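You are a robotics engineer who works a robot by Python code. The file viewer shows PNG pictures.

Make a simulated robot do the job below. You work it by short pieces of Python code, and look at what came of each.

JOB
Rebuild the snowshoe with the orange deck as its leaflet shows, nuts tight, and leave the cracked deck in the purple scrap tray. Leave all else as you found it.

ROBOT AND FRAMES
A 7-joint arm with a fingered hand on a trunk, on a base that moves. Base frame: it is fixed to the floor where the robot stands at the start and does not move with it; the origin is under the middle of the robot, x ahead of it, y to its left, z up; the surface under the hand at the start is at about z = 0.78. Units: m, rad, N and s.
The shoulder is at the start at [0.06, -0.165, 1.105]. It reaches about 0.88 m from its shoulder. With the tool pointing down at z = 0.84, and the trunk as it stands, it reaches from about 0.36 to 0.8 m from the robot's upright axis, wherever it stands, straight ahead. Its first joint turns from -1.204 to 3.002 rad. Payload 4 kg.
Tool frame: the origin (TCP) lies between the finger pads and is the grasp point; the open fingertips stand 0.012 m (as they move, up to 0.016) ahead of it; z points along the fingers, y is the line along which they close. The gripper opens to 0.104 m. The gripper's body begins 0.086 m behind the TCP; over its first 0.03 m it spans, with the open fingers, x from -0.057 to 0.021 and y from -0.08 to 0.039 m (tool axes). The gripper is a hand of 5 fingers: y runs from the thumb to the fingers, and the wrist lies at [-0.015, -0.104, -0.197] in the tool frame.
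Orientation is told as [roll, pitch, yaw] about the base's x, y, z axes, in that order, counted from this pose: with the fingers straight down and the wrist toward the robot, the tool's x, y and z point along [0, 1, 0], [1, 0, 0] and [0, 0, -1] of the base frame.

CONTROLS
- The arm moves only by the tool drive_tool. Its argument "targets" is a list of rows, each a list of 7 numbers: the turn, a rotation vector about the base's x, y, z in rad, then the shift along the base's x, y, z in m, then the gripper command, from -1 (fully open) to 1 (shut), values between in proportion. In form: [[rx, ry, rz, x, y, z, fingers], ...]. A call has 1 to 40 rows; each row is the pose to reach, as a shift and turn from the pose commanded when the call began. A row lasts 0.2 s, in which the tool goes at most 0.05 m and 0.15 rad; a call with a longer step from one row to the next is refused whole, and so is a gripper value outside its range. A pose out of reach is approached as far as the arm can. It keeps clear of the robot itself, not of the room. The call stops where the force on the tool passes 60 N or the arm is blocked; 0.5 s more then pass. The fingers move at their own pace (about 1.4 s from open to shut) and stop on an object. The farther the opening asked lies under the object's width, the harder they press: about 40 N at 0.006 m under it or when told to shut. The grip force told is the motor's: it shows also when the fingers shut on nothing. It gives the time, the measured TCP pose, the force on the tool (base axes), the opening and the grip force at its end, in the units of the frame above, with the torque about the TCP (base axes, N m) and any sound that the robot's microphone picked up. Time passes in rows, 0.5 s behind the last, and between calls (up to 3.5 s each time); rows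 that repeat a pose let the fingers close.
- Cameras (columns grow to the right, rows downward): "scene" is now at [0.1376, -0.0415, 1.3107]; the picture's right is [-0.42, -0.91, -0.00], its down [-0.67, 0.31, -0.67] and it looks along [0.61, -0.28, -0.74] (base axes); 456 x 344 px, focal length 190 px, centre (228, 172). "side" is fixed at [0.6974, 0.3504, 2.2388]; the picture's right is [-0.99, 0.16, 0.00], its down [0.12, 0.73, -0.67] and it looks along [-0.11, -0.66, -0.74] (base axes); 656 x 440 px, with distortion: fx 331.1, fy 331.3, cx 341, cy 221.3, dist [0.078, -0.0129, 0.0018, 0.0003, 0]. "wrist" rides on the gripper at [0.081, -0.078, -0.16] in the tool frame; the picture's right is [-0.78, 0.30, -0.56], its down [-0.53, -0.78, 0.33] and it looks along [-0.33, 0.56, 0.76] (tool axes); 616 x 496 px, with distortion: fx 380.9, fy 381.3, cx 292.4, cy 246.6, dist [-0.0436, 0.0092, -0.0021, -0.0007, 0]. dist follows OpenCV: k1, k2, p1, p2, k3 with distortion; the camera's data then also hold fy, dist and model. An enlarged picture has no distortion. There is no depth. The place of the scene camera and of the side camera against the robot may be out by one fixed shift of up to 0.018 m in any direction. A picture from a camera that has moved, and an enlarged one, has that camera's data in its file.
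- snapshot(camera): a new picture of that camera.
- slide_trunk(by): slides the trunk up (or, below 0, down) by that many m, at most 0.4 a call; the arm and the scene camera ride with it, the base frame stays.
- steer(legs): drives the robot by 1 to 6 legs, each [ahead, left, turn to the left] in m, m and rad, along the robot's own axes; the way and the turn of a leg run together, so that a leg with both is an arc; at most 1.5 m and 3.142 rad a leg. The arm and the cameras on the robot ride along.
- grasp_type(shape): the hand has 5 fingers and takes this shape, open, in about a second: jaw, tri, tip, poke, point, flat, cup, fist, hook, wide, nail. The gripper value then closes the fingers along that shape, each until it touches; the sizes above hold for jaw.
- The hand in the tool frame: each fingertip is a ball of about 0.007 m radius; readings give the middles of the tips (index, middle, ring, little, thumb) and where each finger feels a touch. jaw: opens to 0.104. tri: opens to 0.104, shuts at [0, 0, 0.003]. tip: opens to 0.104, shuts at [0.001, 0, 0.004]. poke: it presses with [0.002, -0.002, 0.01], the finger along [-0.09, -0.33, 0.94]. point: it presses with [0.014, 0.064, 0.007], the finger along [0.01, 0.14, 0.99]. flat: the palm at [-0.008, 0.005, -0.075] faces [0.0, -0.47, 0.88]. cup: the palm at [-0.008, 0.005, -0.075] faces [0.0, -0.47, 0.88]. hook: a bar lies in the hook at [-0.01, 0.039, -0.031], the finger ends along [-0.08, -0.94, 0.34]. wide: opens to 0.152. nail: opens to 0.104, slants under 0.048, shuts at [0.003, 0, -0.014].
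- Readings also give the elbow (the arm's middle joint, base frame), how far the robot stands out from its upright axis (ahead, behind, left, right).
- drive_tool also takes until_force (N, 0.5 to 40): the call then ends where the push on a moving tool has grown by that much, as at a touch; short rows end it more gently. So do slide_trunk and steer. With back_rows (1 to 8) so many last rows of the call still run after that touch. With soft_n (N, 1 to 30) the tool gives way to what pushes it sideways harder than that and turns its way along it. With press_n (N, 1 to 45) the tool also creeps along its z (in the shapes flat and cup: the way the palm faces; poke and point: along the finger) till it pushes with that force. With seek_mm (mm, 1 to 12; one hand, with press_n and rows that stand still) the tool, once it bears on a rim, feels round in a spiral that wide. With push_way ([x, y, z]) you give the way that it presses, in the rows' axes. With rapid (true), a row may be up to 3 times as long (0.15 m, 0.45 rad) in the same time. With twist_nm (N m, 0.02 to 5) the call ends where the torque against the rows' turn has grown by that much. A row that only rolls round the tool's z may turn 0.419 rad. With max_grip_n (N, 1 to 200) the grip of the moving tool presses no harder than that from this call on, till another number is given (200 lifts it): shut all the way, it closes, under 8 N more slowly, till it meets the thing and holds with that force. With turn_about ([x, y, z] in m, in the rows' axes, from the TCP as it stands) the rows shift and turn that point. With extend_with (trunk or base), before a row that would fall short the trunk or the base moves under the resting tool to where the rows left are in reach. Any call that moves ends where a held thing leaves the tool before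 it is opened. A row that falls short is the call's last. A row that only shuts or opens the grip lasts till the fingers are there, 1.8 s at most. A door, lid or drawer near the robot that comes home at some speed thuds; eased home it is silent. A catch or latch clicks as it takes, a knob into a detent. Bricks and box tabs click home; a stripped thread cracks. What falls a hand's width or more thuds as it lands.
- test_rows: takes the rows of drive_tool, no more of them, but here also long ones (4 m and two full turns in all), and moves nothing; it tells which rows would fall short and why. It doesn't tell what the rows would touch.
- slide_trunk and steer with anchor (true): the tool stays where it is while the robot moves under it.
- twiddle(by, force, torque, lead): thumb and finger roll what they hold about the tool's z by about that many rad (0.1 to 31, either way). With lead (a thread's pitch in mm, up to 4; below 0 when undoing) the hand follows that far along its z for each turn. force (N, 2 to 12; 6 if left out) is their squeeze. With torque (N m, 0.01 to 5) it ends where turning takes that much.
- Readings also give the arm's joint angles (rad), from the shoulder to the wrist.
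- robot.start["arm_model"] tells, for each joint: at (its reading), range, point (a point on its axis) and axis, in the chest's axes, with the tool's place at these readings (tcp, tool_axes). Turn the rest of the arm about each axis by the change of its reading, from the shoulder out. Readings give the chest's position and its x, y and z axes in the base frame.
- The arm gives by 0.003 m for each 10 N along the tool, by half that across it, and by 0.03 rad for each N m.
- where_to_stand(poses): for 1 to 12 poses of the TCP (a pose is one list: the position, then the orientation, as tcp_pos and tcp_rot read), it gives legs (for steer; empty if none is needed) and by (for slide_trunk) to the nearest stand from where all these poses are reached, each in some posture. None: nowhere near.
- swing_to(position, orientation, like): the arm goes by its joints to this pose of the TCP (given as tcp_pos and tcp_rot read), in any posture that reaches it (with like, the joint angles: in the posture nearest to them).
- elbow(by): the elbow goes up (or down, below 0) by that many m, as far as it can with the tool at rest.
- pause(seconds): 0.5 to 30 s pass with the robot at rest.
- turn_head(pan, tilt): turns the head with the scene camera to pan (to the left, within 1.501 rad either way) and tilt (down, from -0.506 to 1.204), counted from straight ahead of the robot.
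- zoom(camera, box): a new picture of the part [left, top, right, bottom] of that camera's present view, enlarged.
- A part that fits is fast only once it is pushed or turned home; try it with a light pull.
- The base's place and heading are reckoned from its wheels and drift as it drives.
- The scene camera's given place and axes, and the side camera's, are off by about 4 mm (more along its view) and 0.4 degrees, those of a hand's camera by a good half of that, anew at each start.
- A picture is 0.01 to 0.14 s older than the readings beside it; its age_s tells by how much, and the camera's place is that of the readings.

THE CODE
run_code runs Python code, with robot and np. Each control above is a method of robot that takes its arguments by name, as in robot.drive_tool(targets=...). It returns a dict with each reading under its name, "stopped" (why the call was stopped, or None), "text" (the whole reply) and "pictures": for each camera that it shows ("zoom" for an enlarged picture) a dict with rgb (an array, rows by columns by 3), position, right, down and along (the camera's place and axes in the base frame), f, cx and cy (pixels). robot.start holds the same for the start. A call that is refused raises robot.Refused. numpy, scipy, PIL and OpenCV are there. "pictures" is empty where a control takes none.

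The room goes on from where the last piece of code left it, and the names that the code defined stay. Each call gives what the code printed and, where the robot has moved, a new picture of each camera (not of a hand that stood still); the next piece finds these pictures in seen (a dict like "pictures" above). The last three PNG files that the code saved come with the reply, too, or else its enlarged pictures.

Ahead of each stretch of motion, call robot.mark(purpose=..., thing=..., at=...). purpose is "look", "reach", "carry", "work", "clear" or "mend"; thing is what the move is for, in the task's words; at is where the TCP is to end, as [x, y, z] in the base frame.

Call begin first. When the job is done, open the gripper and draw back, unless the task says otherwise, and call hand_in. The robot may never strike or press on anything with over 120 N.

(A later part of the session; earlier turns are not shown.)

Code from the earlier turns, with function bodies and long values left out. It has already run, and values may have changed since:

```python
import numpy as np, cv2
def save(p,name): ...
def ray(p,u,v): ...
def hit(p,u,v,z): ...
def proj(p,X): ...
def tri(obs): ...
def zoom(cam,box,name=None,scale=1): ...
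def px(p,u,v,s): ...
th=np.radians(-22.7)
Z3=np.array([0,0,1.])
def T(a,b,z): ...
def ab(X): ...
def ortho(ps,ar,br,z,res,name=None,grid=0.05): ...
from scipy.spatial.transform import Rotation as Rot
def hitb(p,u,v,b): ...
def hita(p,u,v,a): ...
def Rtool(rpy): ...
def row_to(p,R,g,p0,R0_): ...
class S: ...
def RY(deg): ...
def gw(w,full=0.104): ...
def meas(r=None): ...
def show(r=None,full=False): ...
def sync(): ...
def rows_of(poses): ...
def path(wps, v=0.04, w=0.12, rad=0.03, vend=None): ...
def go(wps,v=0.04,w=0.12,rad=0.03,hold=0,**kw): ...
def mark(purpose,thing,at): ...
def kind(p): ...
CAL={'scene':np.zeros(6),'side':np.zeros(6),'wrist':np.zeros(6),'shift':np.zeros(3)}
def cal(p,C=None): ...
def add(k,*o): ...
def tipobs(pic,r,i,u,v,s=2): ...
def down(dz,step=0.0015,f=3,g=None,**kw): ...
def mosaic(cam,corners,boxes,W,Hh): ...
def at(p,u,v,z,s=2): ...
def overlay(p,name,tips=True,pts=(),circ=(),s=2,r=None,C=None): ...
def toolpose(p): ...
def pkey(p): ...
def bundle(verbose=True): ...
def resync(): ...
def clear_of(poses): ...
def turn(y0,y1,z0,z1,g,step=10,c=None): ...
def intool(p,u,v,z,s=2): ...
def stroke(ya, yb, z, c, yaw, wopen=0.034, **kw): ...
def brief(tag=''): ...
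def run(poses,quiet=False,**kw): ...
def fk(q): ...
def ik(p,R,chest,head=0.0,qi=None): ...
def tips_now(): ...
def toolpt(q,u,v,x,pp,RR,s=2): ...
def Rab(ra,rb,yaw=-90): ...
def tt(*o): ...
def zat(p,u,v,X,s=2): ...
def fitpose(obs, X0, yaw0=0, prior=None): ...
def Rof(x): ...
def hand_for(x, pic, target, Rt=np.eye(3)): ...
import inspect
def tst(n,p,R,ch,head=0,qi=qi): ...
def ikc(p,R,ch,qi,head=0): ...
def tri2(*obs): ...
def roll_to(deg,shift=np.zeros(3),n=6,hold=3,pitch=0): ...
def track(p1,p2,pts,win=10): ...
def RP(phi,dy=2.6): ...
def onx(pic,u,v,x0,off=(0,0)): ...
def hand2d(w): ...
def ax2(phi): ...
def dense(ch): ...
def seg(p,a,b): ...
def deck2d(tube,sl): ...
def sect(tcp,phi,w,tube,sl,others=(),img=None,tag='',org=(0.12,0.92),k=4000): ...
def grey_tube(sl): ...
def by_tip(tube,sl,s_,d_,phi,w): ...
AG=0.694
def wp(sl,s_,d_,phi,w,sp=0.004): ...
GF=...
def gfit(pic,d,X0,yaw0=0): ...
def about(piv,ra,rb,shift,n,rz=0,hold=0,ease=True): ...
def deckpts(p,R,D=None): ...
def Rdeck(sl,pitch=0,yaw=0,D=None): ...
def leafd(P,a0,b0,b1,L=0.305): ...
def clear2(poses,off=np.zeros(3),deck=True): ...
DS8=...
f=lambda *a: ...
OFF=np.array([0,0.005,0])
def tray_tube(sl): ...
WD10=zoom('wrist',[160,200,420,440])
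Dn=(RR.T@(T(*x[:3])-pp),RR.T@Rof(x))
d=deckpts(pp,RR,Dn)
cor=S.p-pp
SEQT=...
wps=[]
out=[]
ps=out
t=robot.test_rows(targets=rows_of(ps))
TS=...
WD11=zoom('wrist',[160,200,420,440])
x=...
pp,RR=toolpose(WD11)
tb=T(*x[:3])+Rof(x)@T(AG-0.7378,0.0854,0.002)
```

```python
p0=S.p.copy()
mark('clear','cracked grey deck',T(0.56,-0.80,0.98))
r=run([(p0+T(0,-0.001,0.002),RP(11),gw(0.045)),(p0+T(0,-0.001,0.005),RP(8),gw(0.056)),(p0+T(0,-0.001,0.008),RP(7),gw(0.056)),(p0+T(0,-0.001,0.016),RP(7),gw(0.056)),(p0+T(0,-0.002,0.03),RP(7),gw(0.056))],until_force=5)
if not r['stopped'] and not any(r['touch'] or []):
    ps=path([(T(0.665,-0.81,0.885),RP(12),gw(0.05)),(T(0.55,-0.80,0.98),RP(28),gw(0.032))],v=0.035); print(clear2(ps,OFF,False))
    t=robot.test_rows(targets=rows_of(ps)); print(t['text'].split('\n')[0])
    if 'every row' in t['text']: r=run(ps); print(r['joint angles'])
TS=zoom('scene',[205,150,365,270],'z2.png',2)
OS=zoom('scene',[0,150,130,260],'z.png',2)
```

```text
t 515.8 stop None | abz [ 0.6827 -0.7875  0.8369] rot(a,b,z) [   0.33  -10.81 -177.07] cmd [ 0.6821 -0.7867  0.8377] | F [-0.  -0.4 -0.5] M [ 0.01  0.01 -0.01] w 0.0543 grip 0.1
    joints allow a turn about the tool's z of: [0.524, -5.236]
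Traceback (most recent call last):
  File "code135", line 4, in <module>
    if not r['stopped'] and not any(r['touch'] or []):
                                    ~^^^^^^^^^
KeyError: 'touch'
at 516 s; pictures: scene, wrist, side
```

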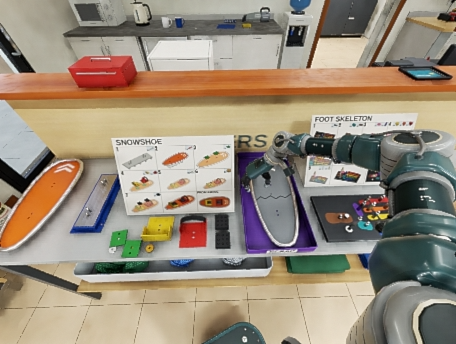

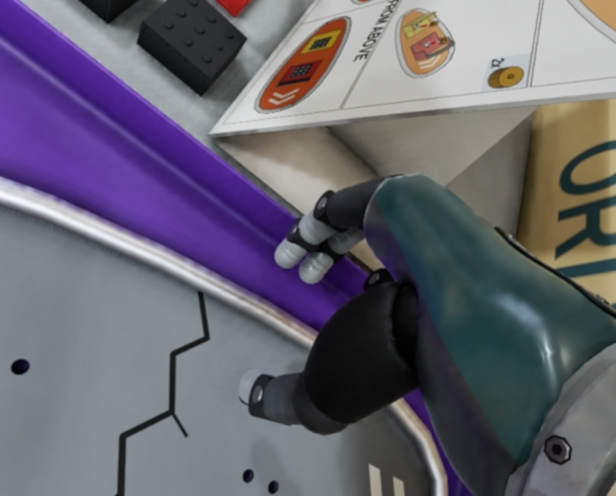

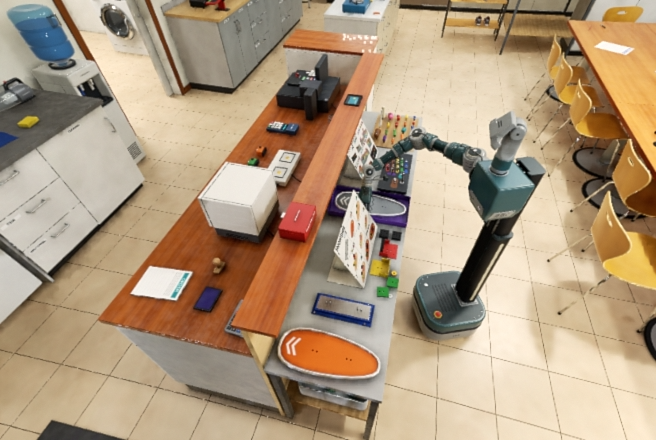

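```python
TS=zoom('scene',[205,150,365,270],'z2.png',2)
OS=zoom('scene',[0,150,130,260],'z.png',2)
ch0=np.array([0.0942,-0.0417,1.2512])
qq=np.array([1.28,0.3,-1.8,1.0,-1.9,1.6,2.5])
for db in (0.03,0.06,0.1):
    print(db)
    for n,p,phi in [('o35',T(0.69,0.165,0.81),35),('o60',T(0.69,0.14,0.87),60),('o70',T(0.69,0.147,0.85),70),('g83',T(0.69,-0.075,0.855),83)]:
        tst('   '+n,p,RP(phi),ch0+T(0,db,0),qi=qq)
    tst('   pad',T(0.55,-0.645,0.80),RY(-90),ch0+T(0,db,0),qi=np.array([0.9,1.4,-2,2,-2.5,1.5,0]))
    tst('   pad2',T(0.487,-0.645,0.80),RY(-90),ch0+T(0,db,0),qi=np.array([0.9,1.4,-2,2,-2.5,1.5,0]))
    tst('   red',T(0.766,-0.14,0.85),RY(-90),ch0+T(0,db,0),qi=np.array([1.2,0.8,-1.75,1.3,-2.1,1.6,-0.5]))
```

```text
0.03
   o35 margin 0.54 [ 0.96  0.25 -1.01  0.92 -2.23  1.46  2.46] elbow [ 0.502 -0.053  1.07 ] wrist [0.704 0.193 1.031]
   o60 margin 0.41 [ 1.3   0.12 -1.71  0.73 -1.84  1.6   2.59] elbow [0.527 0.008 1.159] wrist [0.7   0.259 1.059]
   o70 margin -9.00 [ 1.23 -0.23 -2.14  0.12 -1.55  1.58  2.36] elbow [0.464 0.103 1.132] wrist [0.698 0.297 1.015]
   g83 margin 0.33 [ 1.3   0.47 -2.    1.08 -1.93  1.68  2.68] elbow [ 0.546 -0.111  1.162] wrist [0.697 0.108 0.982]
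   pad margin 0.96 [ 0.48  1.56 -1.61  0.99 -1.81  0.61 -1.26] elbow [ 0.359 -0.409  1.231] wrist [ 0.535 -0.541  0.997]
   pad2 margin 0.90 [ 0.29  1.67 -1.61  1.19 -1.95  0.47 -0.99] elbow [ 0.345 -0.416  1.264] wrist [ 0.472 -0.541  0.997]
   red margin 0.51 [ 1.45  0.77 -2.06  1.16 -1.86  1.5  -0.67] elbow [ 0.538 -0.209  1.213] wrist [ 0.751 -0.036  1.047]
0.06
   o35 margin 0.54 [ 0.93  0.34 -1.02  1.03 -2.21  1.47  2.47] elbow [ 0.504 -0.055  1.067] wrist [0.704 0.193 1.031]
   o60 margin 0.38 [ 1.27  0.23 -1.64  0.88 -1.91  1.63  2.62] elbow [ 0.536 -0.     1.153] wrist [0.7   0.259 1.059]
   o70 margin 0.39 [ 1.27 -0.01 -1.9   0.51 -1.79  1.61  2.53] elbow [0.507 0.074 1.144] wrist [0.698 0.297 1.015]
   g83 margin 0.33 [ 1.3   0.55 -1.98  1.14 -1.97  1.67  2.67] elbow [ 0.545 -0.108  1.163] wrist [0.697 0.108 0.982]
   pad margin 0.78 [ 0.59  1.5  -1.78  0.82 -1.58  0.55 -1.47] elbow [ 0.368 -0.374  1.214] wrist [ 0.535 -0.541  0.997]
   pad2 margin 0.95 [ 0.25  1.62 -1.62  1.04 -1.74  0.41 -1.2 ] elbow [ 0.349 -0.384  1.249] wrist [ 0.472 -0.541  0.997]
   red margin 0.52 [ 1.44  0.83 -2.04  1.17 -1.89  1.48 -0.7 ] elbow [ 0.531 -0.199  1.213] wrist [ 0.751 -0.036  1.047]
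0.1
   o35 margin 0.54 [ 0.9   0.45 -1.03  1.14 -2.17  1.47  2.46] elbow [ 0.503 -0.054  1.067] wrist [0.704 0.193 1.031]
   o60 margin 0.36 [ 1.25  0.36 -1.6   1.03 -1.95  1.65  2.64] elbow [ 0.542 -0.005  1.15 ] wrist [0.7   0.259 1.059]
   o70 margin 0.39 [ 1.29  0.17 -1.88  0.77 -1.82  1.62  2.61] elbow [0.531 0.06  1.152] wrist [0.698 0.297 1.015]
   g83 margin 0.35 [ 1.29  0.65 -1.97  1.21 -2.02  1.66  2.65] elbow [ 0.54  -0.102  1.166] wrist [0.697 0.108 0.982]
   pad margin 0.41 [ 0.41  1.35 -1.68  0.44 -1.14  0.55 -1.91] elbow [ 0.377 -0.319  1.167] wrist [ 0.535 -0.541  0.997]
   pad2 margin 0.76 [ 0.36  1.53 -1.81  0.79 -1.26  0.36 -1.64] elbow [ 0.356 -0.34   1.219] wrist [ 0.472 -0.541  0.997]
   red margin 0.55 [ 1.43  0.91 -2.02  1.18 -1.93  1.46 -0.76] elbow [ 0.519 -0.184  1.212] wrist [ 0.751 -0.036  1.047]
at 516 s; pictures: z2.png, z.png
```

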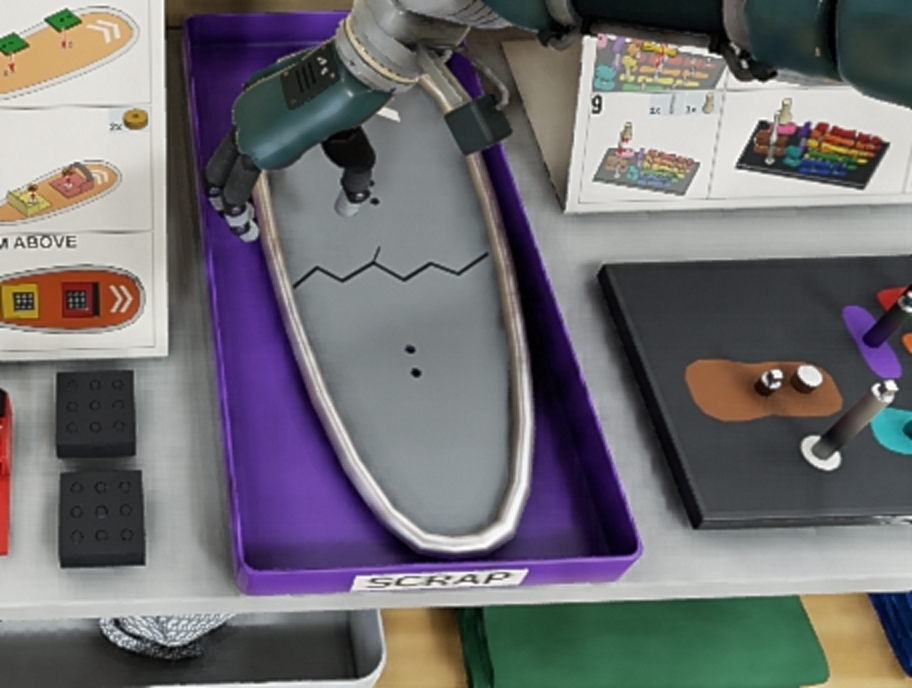

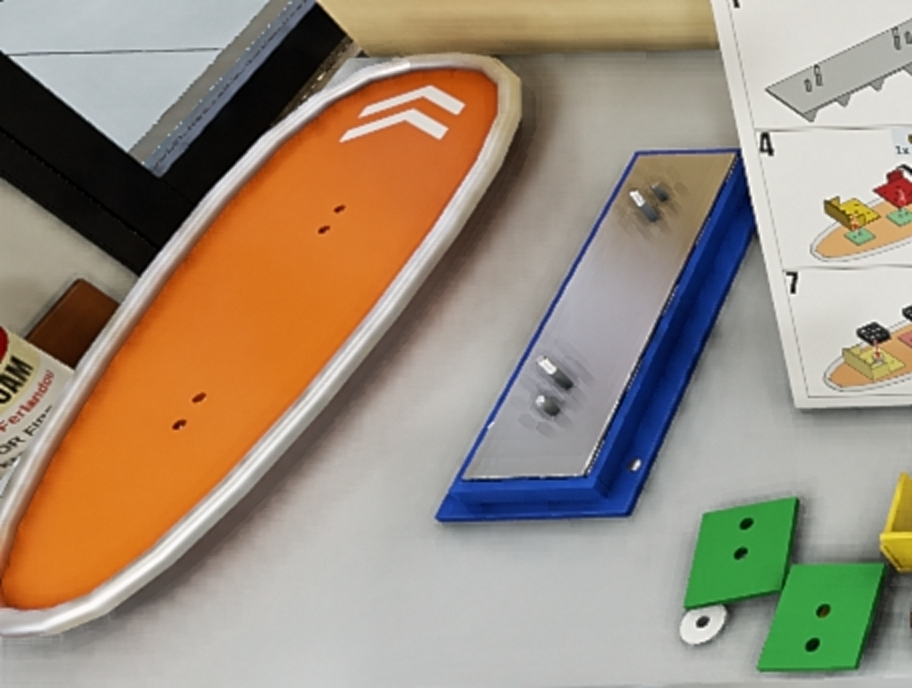

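```python
ps=path([(T(0.665,-0.81,0.885),RP(12),gw(0.05)),(T(0.55,-0.80,0.97),RP(26),gw(0.032))],v=0.035); print(clear2(ps,OFF,False))
t=robot.test_rows(targets=rows_of(ps)); print(t['text'].split('\n')[0])
o=np.array(S.r['robot x, y, heading']); SH=T(0.10,0.072,0)-np.r_[o[:2],0]; print(ab(SH),clear2([(ps[-1][0]+SH*t,ps[-1][1],1) for t in np.linspace(0,1,30)],OFF,False))
if 'every row' in t['text']:
    r=run(ps); print(r['joint angles'])
    mark('reach','orange deck',T(0.69,0.17,0.815))
    o=np.array(r['robot x, y, heading']); d=Rot.from_rotvec([0,0,-o[2]]).apply(T(0.10,0.072,0)-np.r_[o[:2],0])
    r=robot.steer(legs=[[float(d[0]),float(d[1]),float(-o[2])]]); S.r=r; sync(); show(full=True)
```

```text
{'leaf1': (0.05, 'kn1', 0), 'leaf2': (0.148, 'wrist', 0), 'counter': (0.088, 'wrist', 1), 'panel': (0.173, 'wrist', 0)}
every row is in reach
[0.03332501 0.74706125 0.        ] {'leaf1': (0.075, 'pip2', 19), 'leaf2': (0.317, 'pip2', 0), 'counter': (0.162, 'wrist', 29), 'panel': (0.269, 'wrist', 29)}
t 518.3 stop None | abz [ 0.5494 -0.8001  0.9692] rot(a,b,z) [   1.04  -39.78 -173.03] cmd [ 0.55 -0.8   0.97] | F [-0.5 -0.1 -0.1] M [-0.02  0.   -0.03] w 0.0309 grip 0.1
    joints allow a turn about the tool's z of: [0.349, -5.76]
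[1.689, 1.368, -1.869, 2.047, -1.532, 1.23, 2.578]
t 522.5 stop None | abz [ 0.5845 -0.064   0.9678] rot(a,b,z) [   1.04  -39.38 -172.85] cmd [ 0.5845 -0.064   0.9678] | F [ 0.1  0.2 -0.6] M [-0.05  0.01 -0.02] w 0.0309 grip 0.0
time_s: 522.5
tcp_pos: [0.5145, -0.2846, 0.9678]
tcp_rot: [-0.001, 0.448, 1.223]
ft_force: [0.2, 0.1, -0.6]
moment: [-0.04, 0.03, -0.02]
width: 0.0309
grip_force: 0.0
shape: tri
fingertips: [[0.0075, 0.0233, 0.0042], [-0.0091, 0.0238, 0.0046], [-0.0247, -0.0078, -0.0545], [-0.0368, -0.0078, -0.0623], [0.0001, -0.0241, 0.0027]]
joint angles: [1.688, 1.37, -1.869, 2.047, -1.534, 1.23, 2.576]
elbow: [0.2681, -0.4757, 1.2484]
trunk travel left (down, up): [-0.741, 0.169]
robot x, y, heading: [0.1179, 0.0146, 0.006]
stands out: [0.473, 0.24, 0.24, 0.569]
chest position: [0.1196, 0.0127, 1.2458]
chest axes: [[1.0, 0.0049, -0.0013], [-0.0049, 1.0, 0.0042], [0.0013, -0.0042, 1.0]]
head pan, tilt: [-0.429, 0.831]
at 522 s; pictures: scene, wrist, side
```

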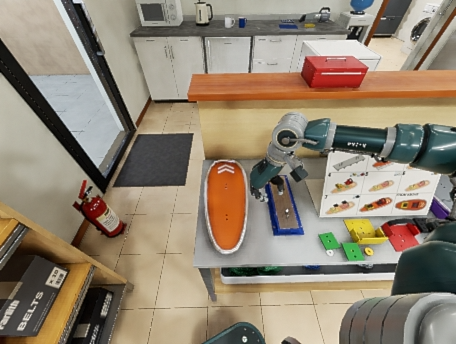

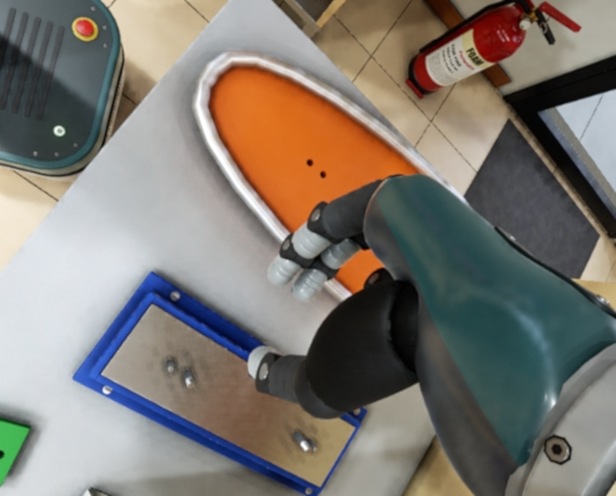

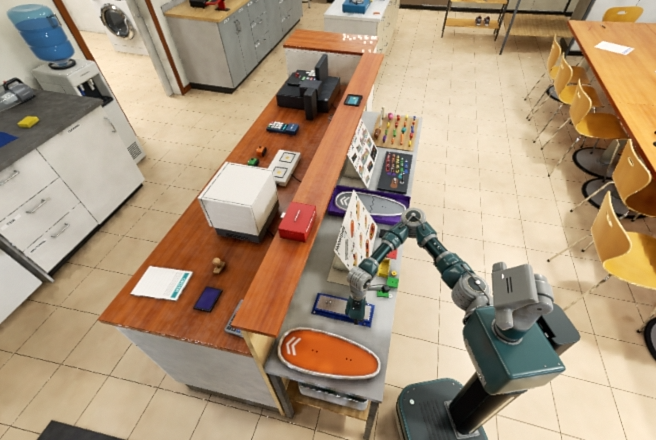

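```python
J1=zoom('wrist',[130,330,340,480],'z.png',2)
J2=zoom('wrist',[250,110,390,220],'z2.png',2)
JS=zoom('scene',[195,150,385,275],'z3.png',2)
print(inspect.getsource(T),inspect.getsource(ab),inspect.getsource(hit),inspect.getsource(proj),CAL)
```

```text
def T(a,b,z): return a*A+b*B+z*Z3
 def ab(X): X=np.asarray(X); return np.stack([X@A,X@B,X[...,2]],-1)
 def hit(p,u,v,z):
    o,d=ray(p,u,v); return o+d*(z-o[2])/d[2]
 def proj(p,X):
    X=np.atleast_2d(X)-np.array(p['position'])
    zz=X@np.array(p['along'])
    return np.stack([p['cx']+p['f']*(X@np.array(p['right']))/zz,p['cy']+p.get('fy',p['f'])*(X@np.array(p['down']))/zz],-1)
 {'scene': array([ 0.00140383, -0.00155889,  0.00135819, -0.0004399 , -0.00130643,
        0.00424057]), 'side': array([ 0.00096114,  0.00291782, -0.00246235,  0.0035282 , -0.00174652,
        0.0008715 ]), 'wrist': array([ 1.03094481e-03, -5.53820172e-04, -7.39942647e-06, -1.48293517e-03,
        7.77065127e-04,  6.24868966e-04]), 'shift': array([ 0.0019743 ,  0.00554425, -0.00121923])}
at 522 s; pictures: z.png, z2.png, z3.png
```

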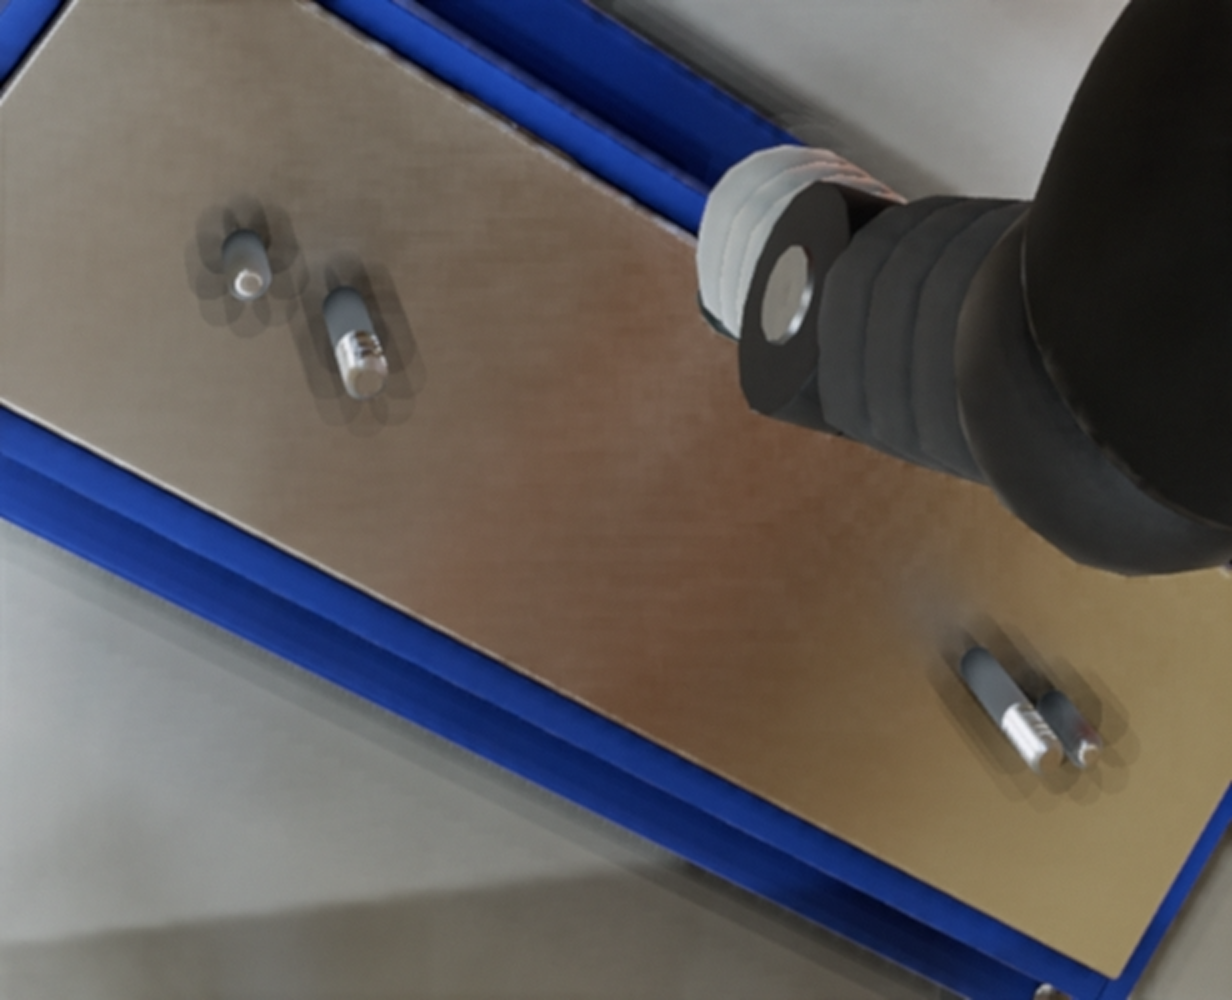

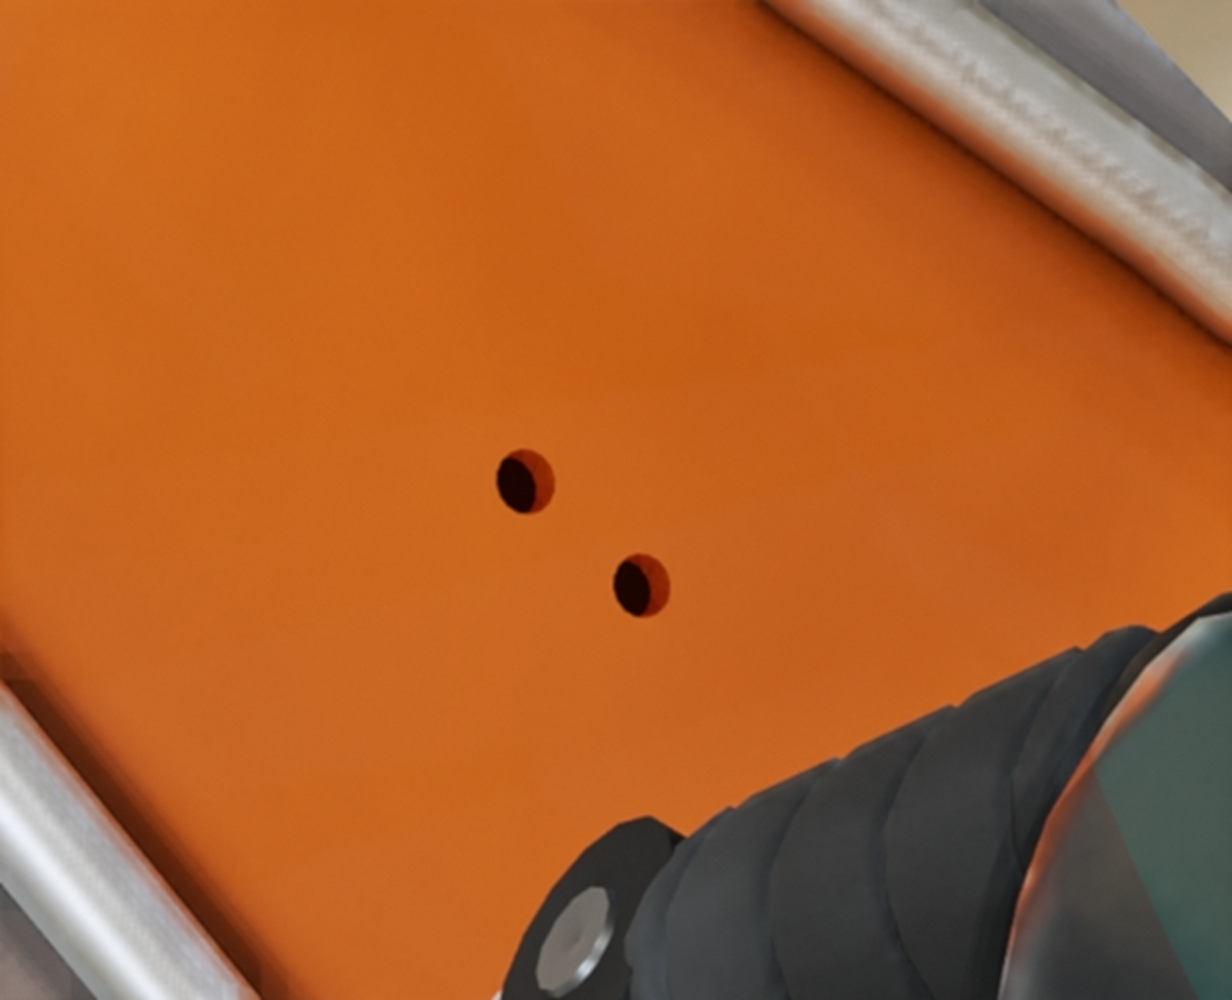

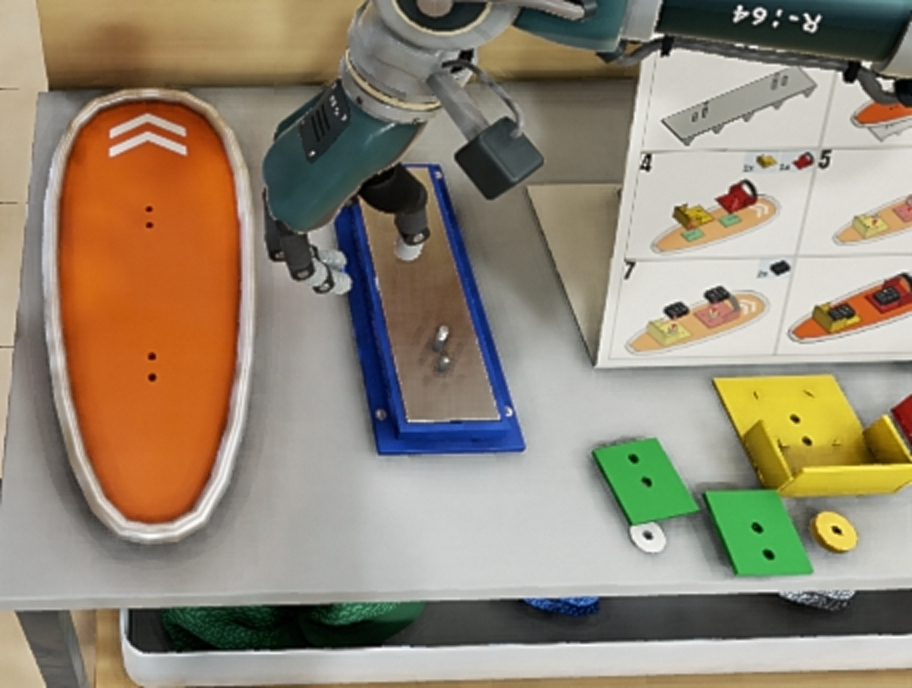

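```python
print('wrist: rear pin',f(J1,249,283,0.8227),'rear stud',f(J1,365,382,0.8385),'front stud',f(J1,1048,757,0.8385),'front pin',f(J1,1089,755,0.8227))
print('bases',f(J1,244,250,0.8088),f(J1,344,307,0.8088),f(J1,978,665,0.8088))
print('wrist orange holes',f(J2,526,481,0.8063),f(J2,641,585,0.8063))
print('scene orange holes',[f(JS,u,v,0.8063) for u,v in[(149,209),(149,225),(152,356),(152,377)]])
print('old scene',[f(DS8,u,v,0.8063) for u,v in[(139.5,221.5),(139,242.5),(132.5,413.5),(131.5,441)]])
print('jig corners new',f(JS,378,454,0.7815),f(JS,524,451,0.7815),'old',f(DS8,422,539,0.7815),f(DS8,612,532,0.7815))
print('washer new',f(JS,648,536,0.7865),'old',f(DS8,764,639,0.7865),'leaf',f(JS,595,367,0.7835),'nut',f(JS,836,530,0.7918))
print('tri',np.round(ab(tri2((J2,526,481),(JS,152,377))),4),np.round(ab(tri2((J1,365,382),(JS,443,329))),4))
print(ab(toolpose(J1)[0]),ab(S.p))
```

```text
wrist: rear pin [ 0.5879 -0.1464  0.8227] rear stud [ 0.6055 -0.1466  0.8385] front stud [ 0.7354 -0.1476  0.8385] front pin [ 0.7543 -0.1484  0.8227]
bases [ 0.5881 -0.1461  0.8088] [ 0.606  -0.1463  0.8088] [ 0.7359 -0.1477  0.8088]
wrist orange holes [0.5904 0.0787 0.8063] [0.6083 0.0785 0.8063]
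scene orange holes [array([0.7575, 0.0762, 0.8063]), array([0.7395, 0.0766, 0.8063]), array([0.6093, 0.0773, 0.8063]), array([0.5911, 0.0777, 0.8063])]
old scene [array([0.7558, 0.0854, 0.8063]), array([0.7376, 0.0852, 0.8063]), array([0.6078, 0.0852, 0.8063]), array([0.5894, 0.0852, 0.8063])]
jig corners new [ 0.5343 -0.092   0.7815] [ 0.5329 -0.203   0.7815] old [ 0.5333 -0.0841  0.7815] [ 0.5333 -0.1959  0.7815]
washer new [ 0.466  -0.2697  0.7865] old [ 0.4677 -0.2629  0.7865] leaf [ 0.6    -0.2804  0.7835] nut [ 0.464  -0.4002  0.7918]
tri [0.5898 0.0777 0.8087] [ 0.6046 -0.1453  0.8419]
[ 0.58308853 -0.06253739  0.96812107] [ 0.58447471 -0.06400568  0.9678    ]
at 522 s; pictures: none, as the robot has not moved
```

```python
DTH=np.radians(-0.58); th_old=th; th=th_old+DTH
A=np.array([np.cos(th),np.sin(th),0]); B=np.array([-np.sin(th),np.cos(th),0]); MT=np.array([A,B,Z3]).T
_cal0=cal
def cal(p,C=None):
    q=_cal0(p,C)
    if kind(p)=='side':
        Rz_=Rot.from_rotvec([0,0,DTH]).as_matrix()
        for k in ('position','right','down','along'): q[k]=Rz_@np.array(q[k])
    return q
print('rear stud',f(J1,365,382,0.8385),'front stud',f(J1,1048,757,0.8385),'orange',f(J2,526,481,0.8063),f(J2,641,585,0.8063),[f(JS,u,v,0.8063) for u,v in[(149,225),(152,356)]],f(JS,648,536,0.7865))
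def hand2d(w):
    t=np.clip((w-0.006)/0.02,-0.3,2.5); L=lambda a,b:np.array(a)+(np.array(b)-np.array(a))*t
    mid=[(L((.010,.004),(.020,.0035)),.007),(L((.021,-.009),(.031,-.009)),.008),(L((.037,-.029),(.044,-.031)),.009),(np.array((.030,-.085)),.010),(np.array((.02,-.116)),.018)]
    idx=[(L((.010,.004),(.020,.0035)),.007),(L((.015,-.014),(.026,-.012)),.008),(L((.022,-.037),(.031,-.037)),.009),(np.array((.025,-.085)),.010)]
    th_=[(L((-.010,.003),(-.0208,.0032)),.008),(L((-.019,-.020),(-.028,-.018)),.009),(L((-.030,-.045),(-.036,-.045)),.012)]
    return dict(mid=mid,idx=idx,thumb=th_)
ch=np.array(S.r['chest position'])
t_=zoom('side',[270,320,400,400],'z.png',2)
print('table left edge',f(JS,38,93,0.7815),f(JS,5,480,0.7815))
```

```text
rear stud [ 0.607  -0.1405  0.8385] front stud [ 0.7369 -0.1402  0.8385] orange [0.5896 0.0847 0.8063] [0.6075 0.0846 0.8063] [array([0.7387, 0.0841, 0.8063]), array([0.6085, 0.0834, 0.8063])] [ 0.4687 -0.265   0.7865]
table left edge [0.9346 0.1985 0.7815] [0.5216 0.1947 0.7815]
at 522 s; pictures: z.png
```

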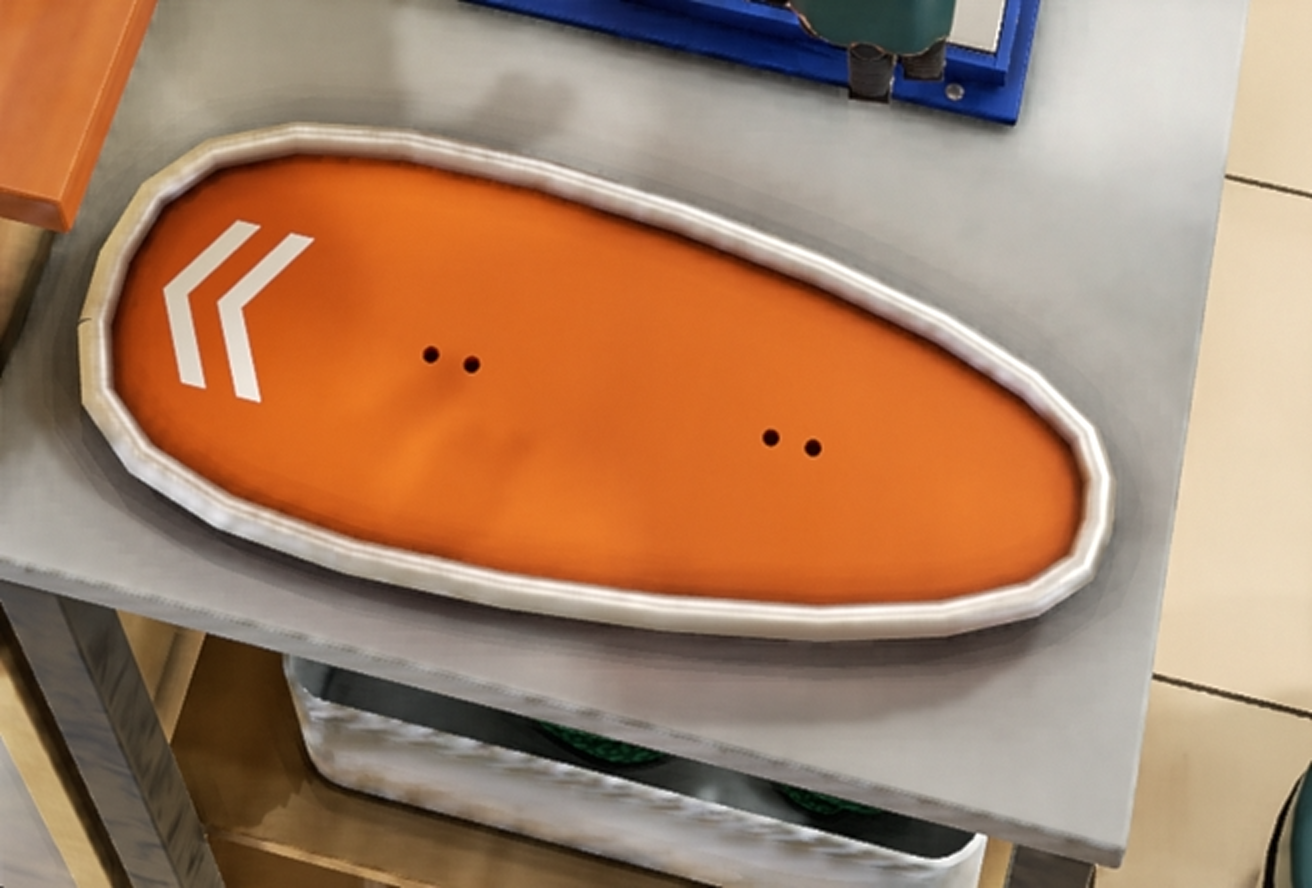

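```python
pp,RR=toolpose(J1); S.p=(S.p+pp)/2
def or_tube(sl,d=0.135):
    s=np.radians(sl); return np.array([0.170-d+d*np.cos(s)-0.007*np.sin(s),0.8013+d*np.sin(s)+0.007*np.cos(s)])
AG=0.692
def wo(sl,s_,d_,phi,w,sp=0.004,cor=np.zeros(3)):
    t=by_tip(or_tube(sl),sl,s_,d_,phi,w); return (T(AG,t[0],t[1])+cor,RP(phi),gw(w),sp)
SEQO=[(0,-0.018,0.002,32,0.032),(0,-0.011,0.0125,38,0.032),(0.3,-0.003,0.0145,44,0.032),(4,0.004,0.014,53,0.028),(8.5,0.012,0.0135,61,0.024),(12.5,0.019,0.013,66,0.020),(14,0.024,0.013,69,0.016)]
for s in SEQO:
    tb=or_tube(s[0]); print(s,{k:float(v) for k,v in sect(by_tip(tb,*s),s[3],s[4],tb,s[0]).items()})
w0_=wo(*SEQO[0]); mark('reach','orange deck',w0_[0])
ps=path([(w0_[0]+T(-0.015,-0.015,0.07),RP(30),gw(0.032)),(w0_[0]+[0,0,0.02],w0_[1],w0_[2],0.02),(w0_[0]+[0,0,0.002],w0_[1],w0_[2],0.009)],v=0.04,rad=0.04)
t=robot.test_rows(targets=rows_of(ps)); print(len(ps),t['text'].split('\n')[0],clear2(ps,deck=False))
if 'every row' in t['text']:
    r=run(ps,max_grip_n=200); print(r['joint angles'])
    WO0=zoom('wrist',[160,200,420,440],'z.png',2)
```

```text
(0, -0.018, 0.002, 32, 0.032) {'mid-tube': 4.1, 'mid-plate': 9.1, 'table': 17.8, 'idx-tube': 4.1, 'idx-plate': 9.1, 'thumb-tube': 16.7, 'thumb-plate': 17.0}
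(0, -0.011, 0.0125, 38, 0.032) {'mid-tube': 2.7, 'mid-plate': 4.9, 'table': 7.3, 'idx-tube': 2.7, 'idx-plate': 4.9, 'thumb-tube': 15.8, 'thumb-plate': 10.5}
(0.3, -0.003, 0.0145, 44, 0.032) {'mid-tube': 0.8, 'mid-plate': 1.9, 'table': 6.0, 'idx-tube': 0.4, 'idx-plate': 1.8, 'thumb-tube': 20.7, 'thumb-plate': 12.4}
(4, 0.004, 0.014, 53, 0.028) {'mid-tube': 0.3, 'mid-plate': 1.0, 'table': 12.7, 'idx-tube': -1.5, 'idx-plate': -0.3, 'thumb-tube': 20.0, 'thumb-plate': 16.1}
(8.5, 0.012, 0.0135, 61, 0.024) {'mid-tube': 2.5, 'mid-plate': 0.5, 'table': 18.0, 'idx-tube': -1.2, 'idx-plate': -0.2, 'thumb-tube': 18.5, 'thumb-plate': 16.9}
(12.5, 0.019, 0.013, 66, 0.02) {'mid-tube': 6.0, 'mid-plate': 0.0, 'table': 21.2, 'idx-tube': 0.3, 'idx-plate': 0.0, 'thumb-tube': 15.6, 'thumb-plate': 15.0}
(14, 0.024, 0.013, 69, 0.016) {'mid-tube': 9.4, 'mid-plate': 0.0, 'table': 20.1, 'idx-tube': 1.9, 'idx-plate': 0.0, 'thumb-tube': 12.0, 'thumb-plate': 11.3}
12 every row is in reach {'leaf1': (0.234, 'wrist', 0), 'leaf2': (0.949, 'wrist', 0), 'counter': (0.074, 'wrist', 6), 'panel': (0.162, 'wrist', 11)}
t 525.7 stop None | abz [0.6922 0.171  0.8236] rot(a,b,z) [   1.09  -48.98 -170.66] cmd [0.692  0.1703 0.8233] | F [ 0.6 -0.4  0.2] M [-0.03  0.01  0.01] w 0.0309 grip 0.1
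    joints allow a turn about the tool's z of: [0.175, -0.698]
[1.386, 0.466, -1.876, 1.147, -1.524, 1.073, 2.627]
at 526 s; pictures: scene, wrist, side, z.png
```

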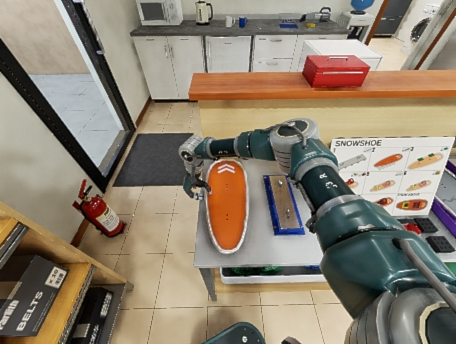

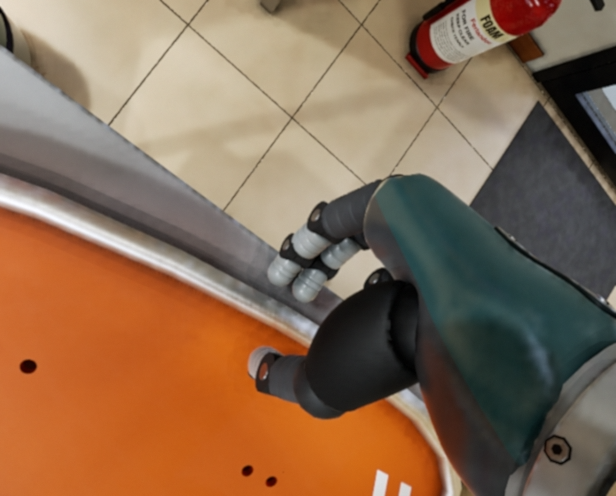

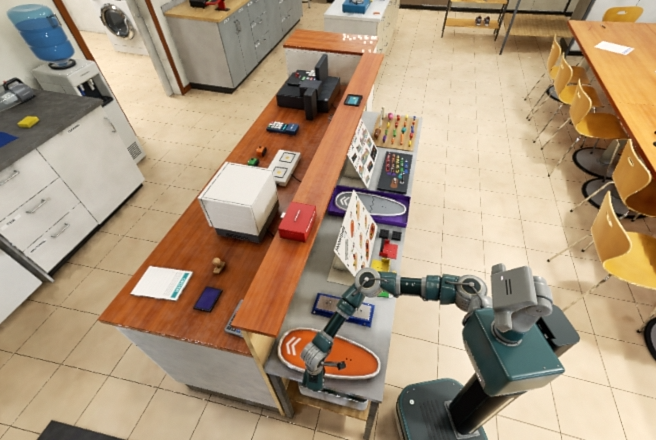

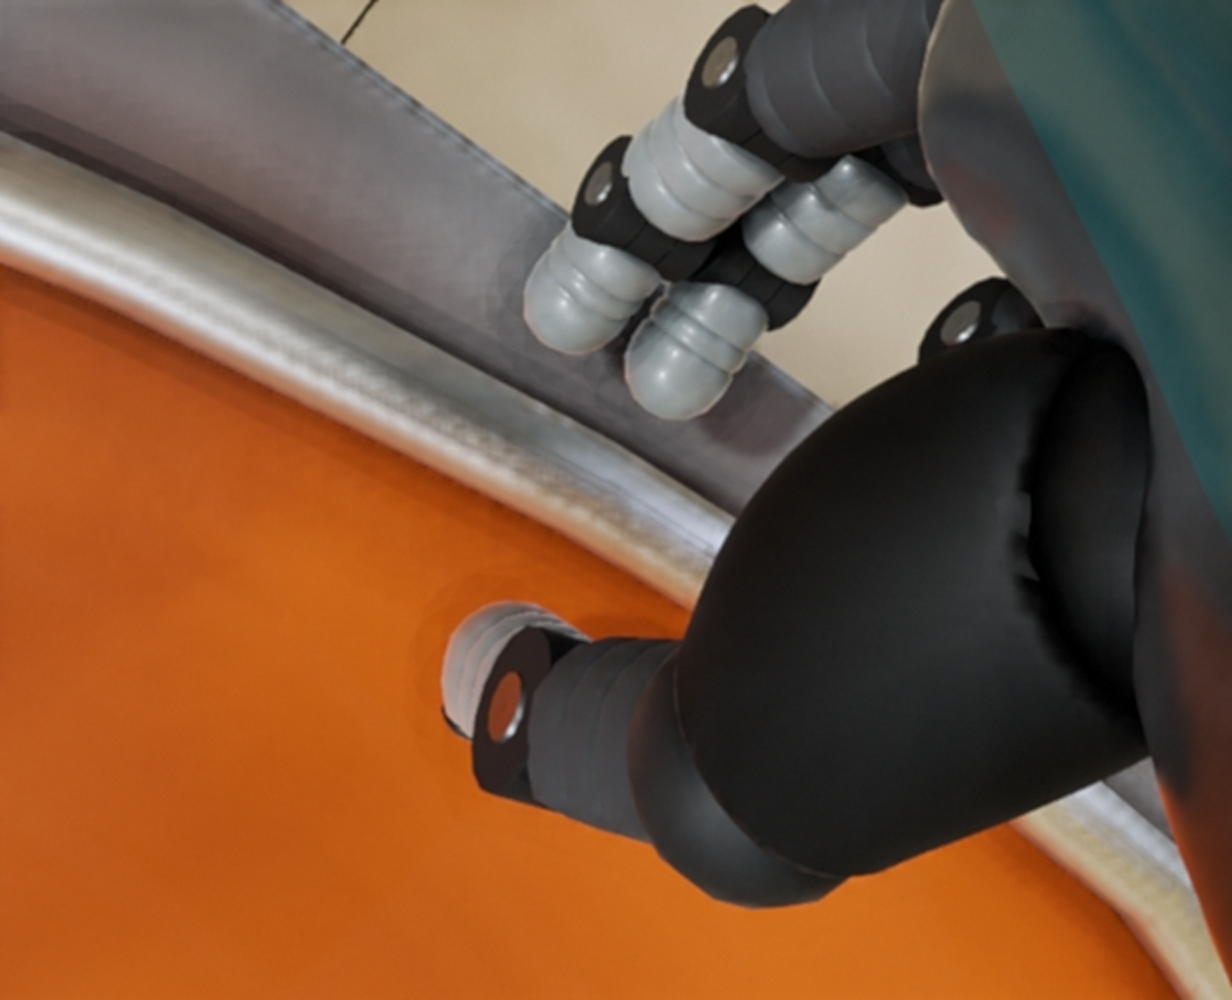

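```python
def holes(pic,guess,thr=0.55,win=14,s=1):
    g=pic['rgb'][...,0].astype(float); out=[]
    for u,v in guess:
        u,v=int(round(u)),int(round(v)); sub=g[max(v-win,0):v+win+1,max(u-win,0):u+win+1]
        m=(sub<np.median(sub)*0.8).astype(np.uint8); n,l,st_,c=cv2.connectedComponentsWithStats(m)
        k=1+np.argmin(np.linalg.norm(c[1:]-[min(win,u),min(win,v)],axis=1)+100*(st_[1:,4]<6)); out.append((c[k][0]+max(u-win,0),c[k][1]+max(v-win,0)))
    return out
WO1=zoom('wrist',[0,250,420,496],'z.png',2)
print(f(WO0,0,135,0.8083),f(WO0,0,262,0.8083),f(WO0,735,515,0.8083),f(WO0,693,610,0.8083),f(WO0,400,327,0.8083),f(WO0,400,455,0.8083),np.round(ab(toolpose(WO1)[0]),4))
Xs=np.array([T(a,0.0848,0.8063) for a in (0.6077,0.7378,0.7558)]); g=proj(cal(WO1),Xs); hs=holes(WO1,g); print(g,hs)
print([np.round(at(WO1,u,v,0.8063,1),4) for u,v in hs])
```

```text
[0.6128 0.1652 0.8083] [0.6213 0.153  0.8083] [0.7204 0.1772 0.8083] [0.7234 0.1631 0.8083] [0.6652 0.1727 0.8083] [0.6753 0.1592 0.8083] [0.6919 0.1712 0.8249]
[[ 48.85781956 279.44641893]
 [366.40495354 428.91728018]
 [400.66166456 445.04206782]] [(np.float64(47.1), np.float64(281.92894736842106)), (np.float64(365.1894273127753), np.float64(430.6211453744493)), (np.float64(399.59223300970876), np.float64(446.59223300970876))]
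[array([0.6077, 0.0839, 0.8063]), array([0.7378, 0.084 , 0.8063]), array([0.7558, 0.0841, 0.8063])]
at 526 s; pictures: z.png
```

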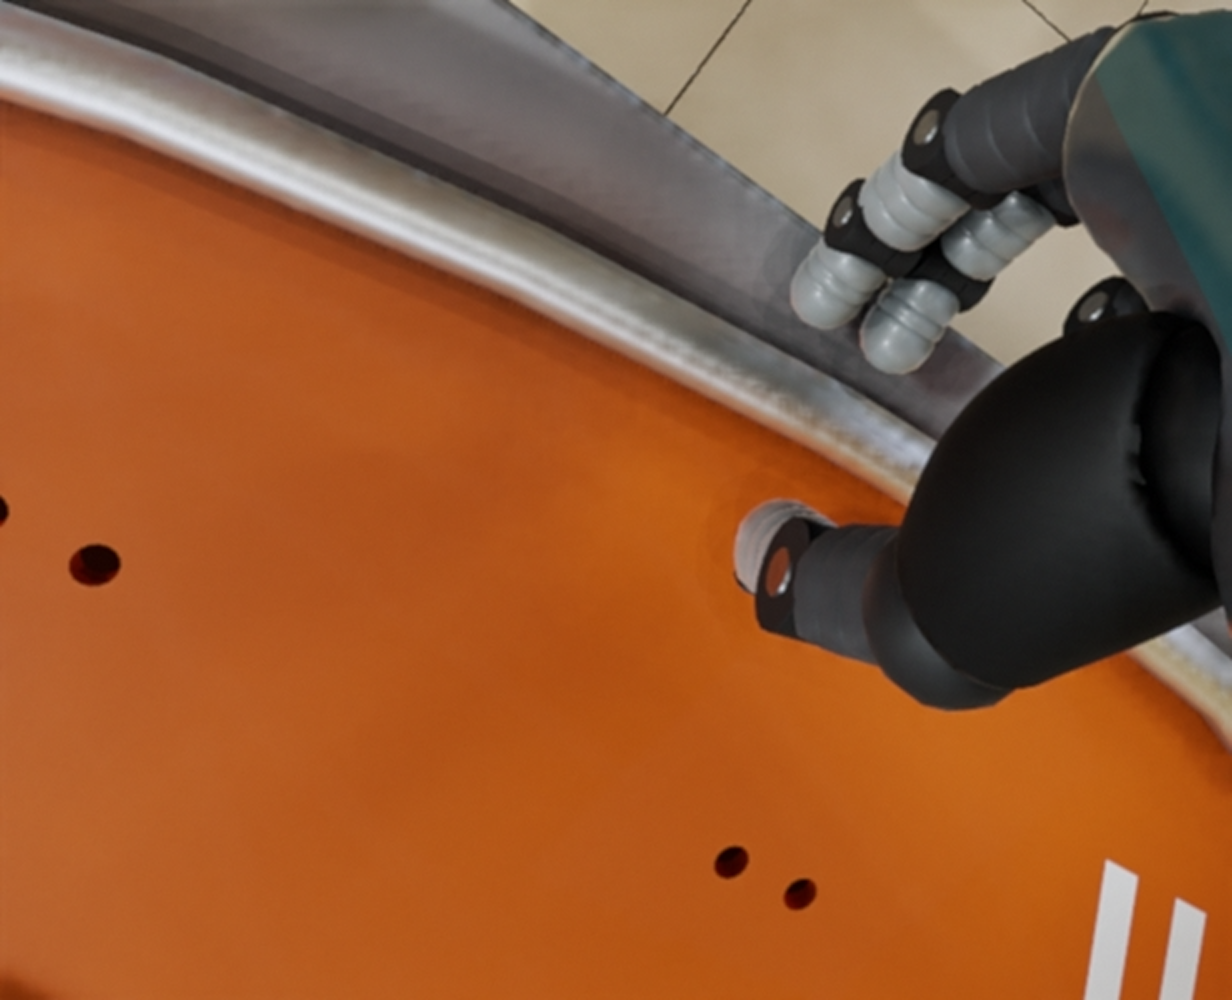

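```python
cor=T(0,-0.0017,-0.0016)
ps=path([wo(*s,cor=cor) for s in SEQO[1:]],w=0.06,rad=0.004)
ps=[(p,R,gw(0.016+0.004*round(((1-g)/2*0.104-0.016)/0.004))) for p,R,g in ps]; print(len(ps))
mark('reach','orange deck',ps[-1][0])
t=robot.test_rows(targets=rows_of(ps)); print(t['text'].split('\n')[0])
if 'every row' in t['text']:
    r=run(ps+[ps[-1]]*2,until_force=6); print(r['fingertips'],r['joint angles'])
    WO2=zoom('wrist',[0,130,460,496],'z.png',2)
    OS2=zoom('scene',[170,140,280,265],'z2.png',2)
    OD2=zoom('side',[270,310,400,400],'z3.png',2)
```

```text
15
every row is in reach
t 529.6 stop None | abz [0.6925 0.1409 0.836 ] rot(a,b,z) [   1.94 -100.52 -146.92] cmd [0.692  0.1406 0.8361] | F [ 0.6 -1.1  0.5] M [ 0.02 -0.01 -0.01] w 0.0141 grip 3.3
    mean force: [0.19, -0.04, 0.0]
    touch: [[0.0084, 0.0079, 0.0022], [-0.0083, 0.0075, 0.0021], -, -, [0.0005, -0.0047, -0.0001]]
    joints allow a turn about the tool's z of: [0.175, -0.175]
[[0.0079, 0.0137, 0.0035], [-0.0092, 0.014, 0.0032], [-0.0246, -0.0062, -0.0646], [-0.036, -0.006, -0.0698], [-0.0003, -0.0104, 0.0017]] [1.339, 0.068, -2.084, 0.656, -1.599, 1.536, 2.602]
at 530 s; pictures: scene, wrist, side, z.png, z2.png, z3.png
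```

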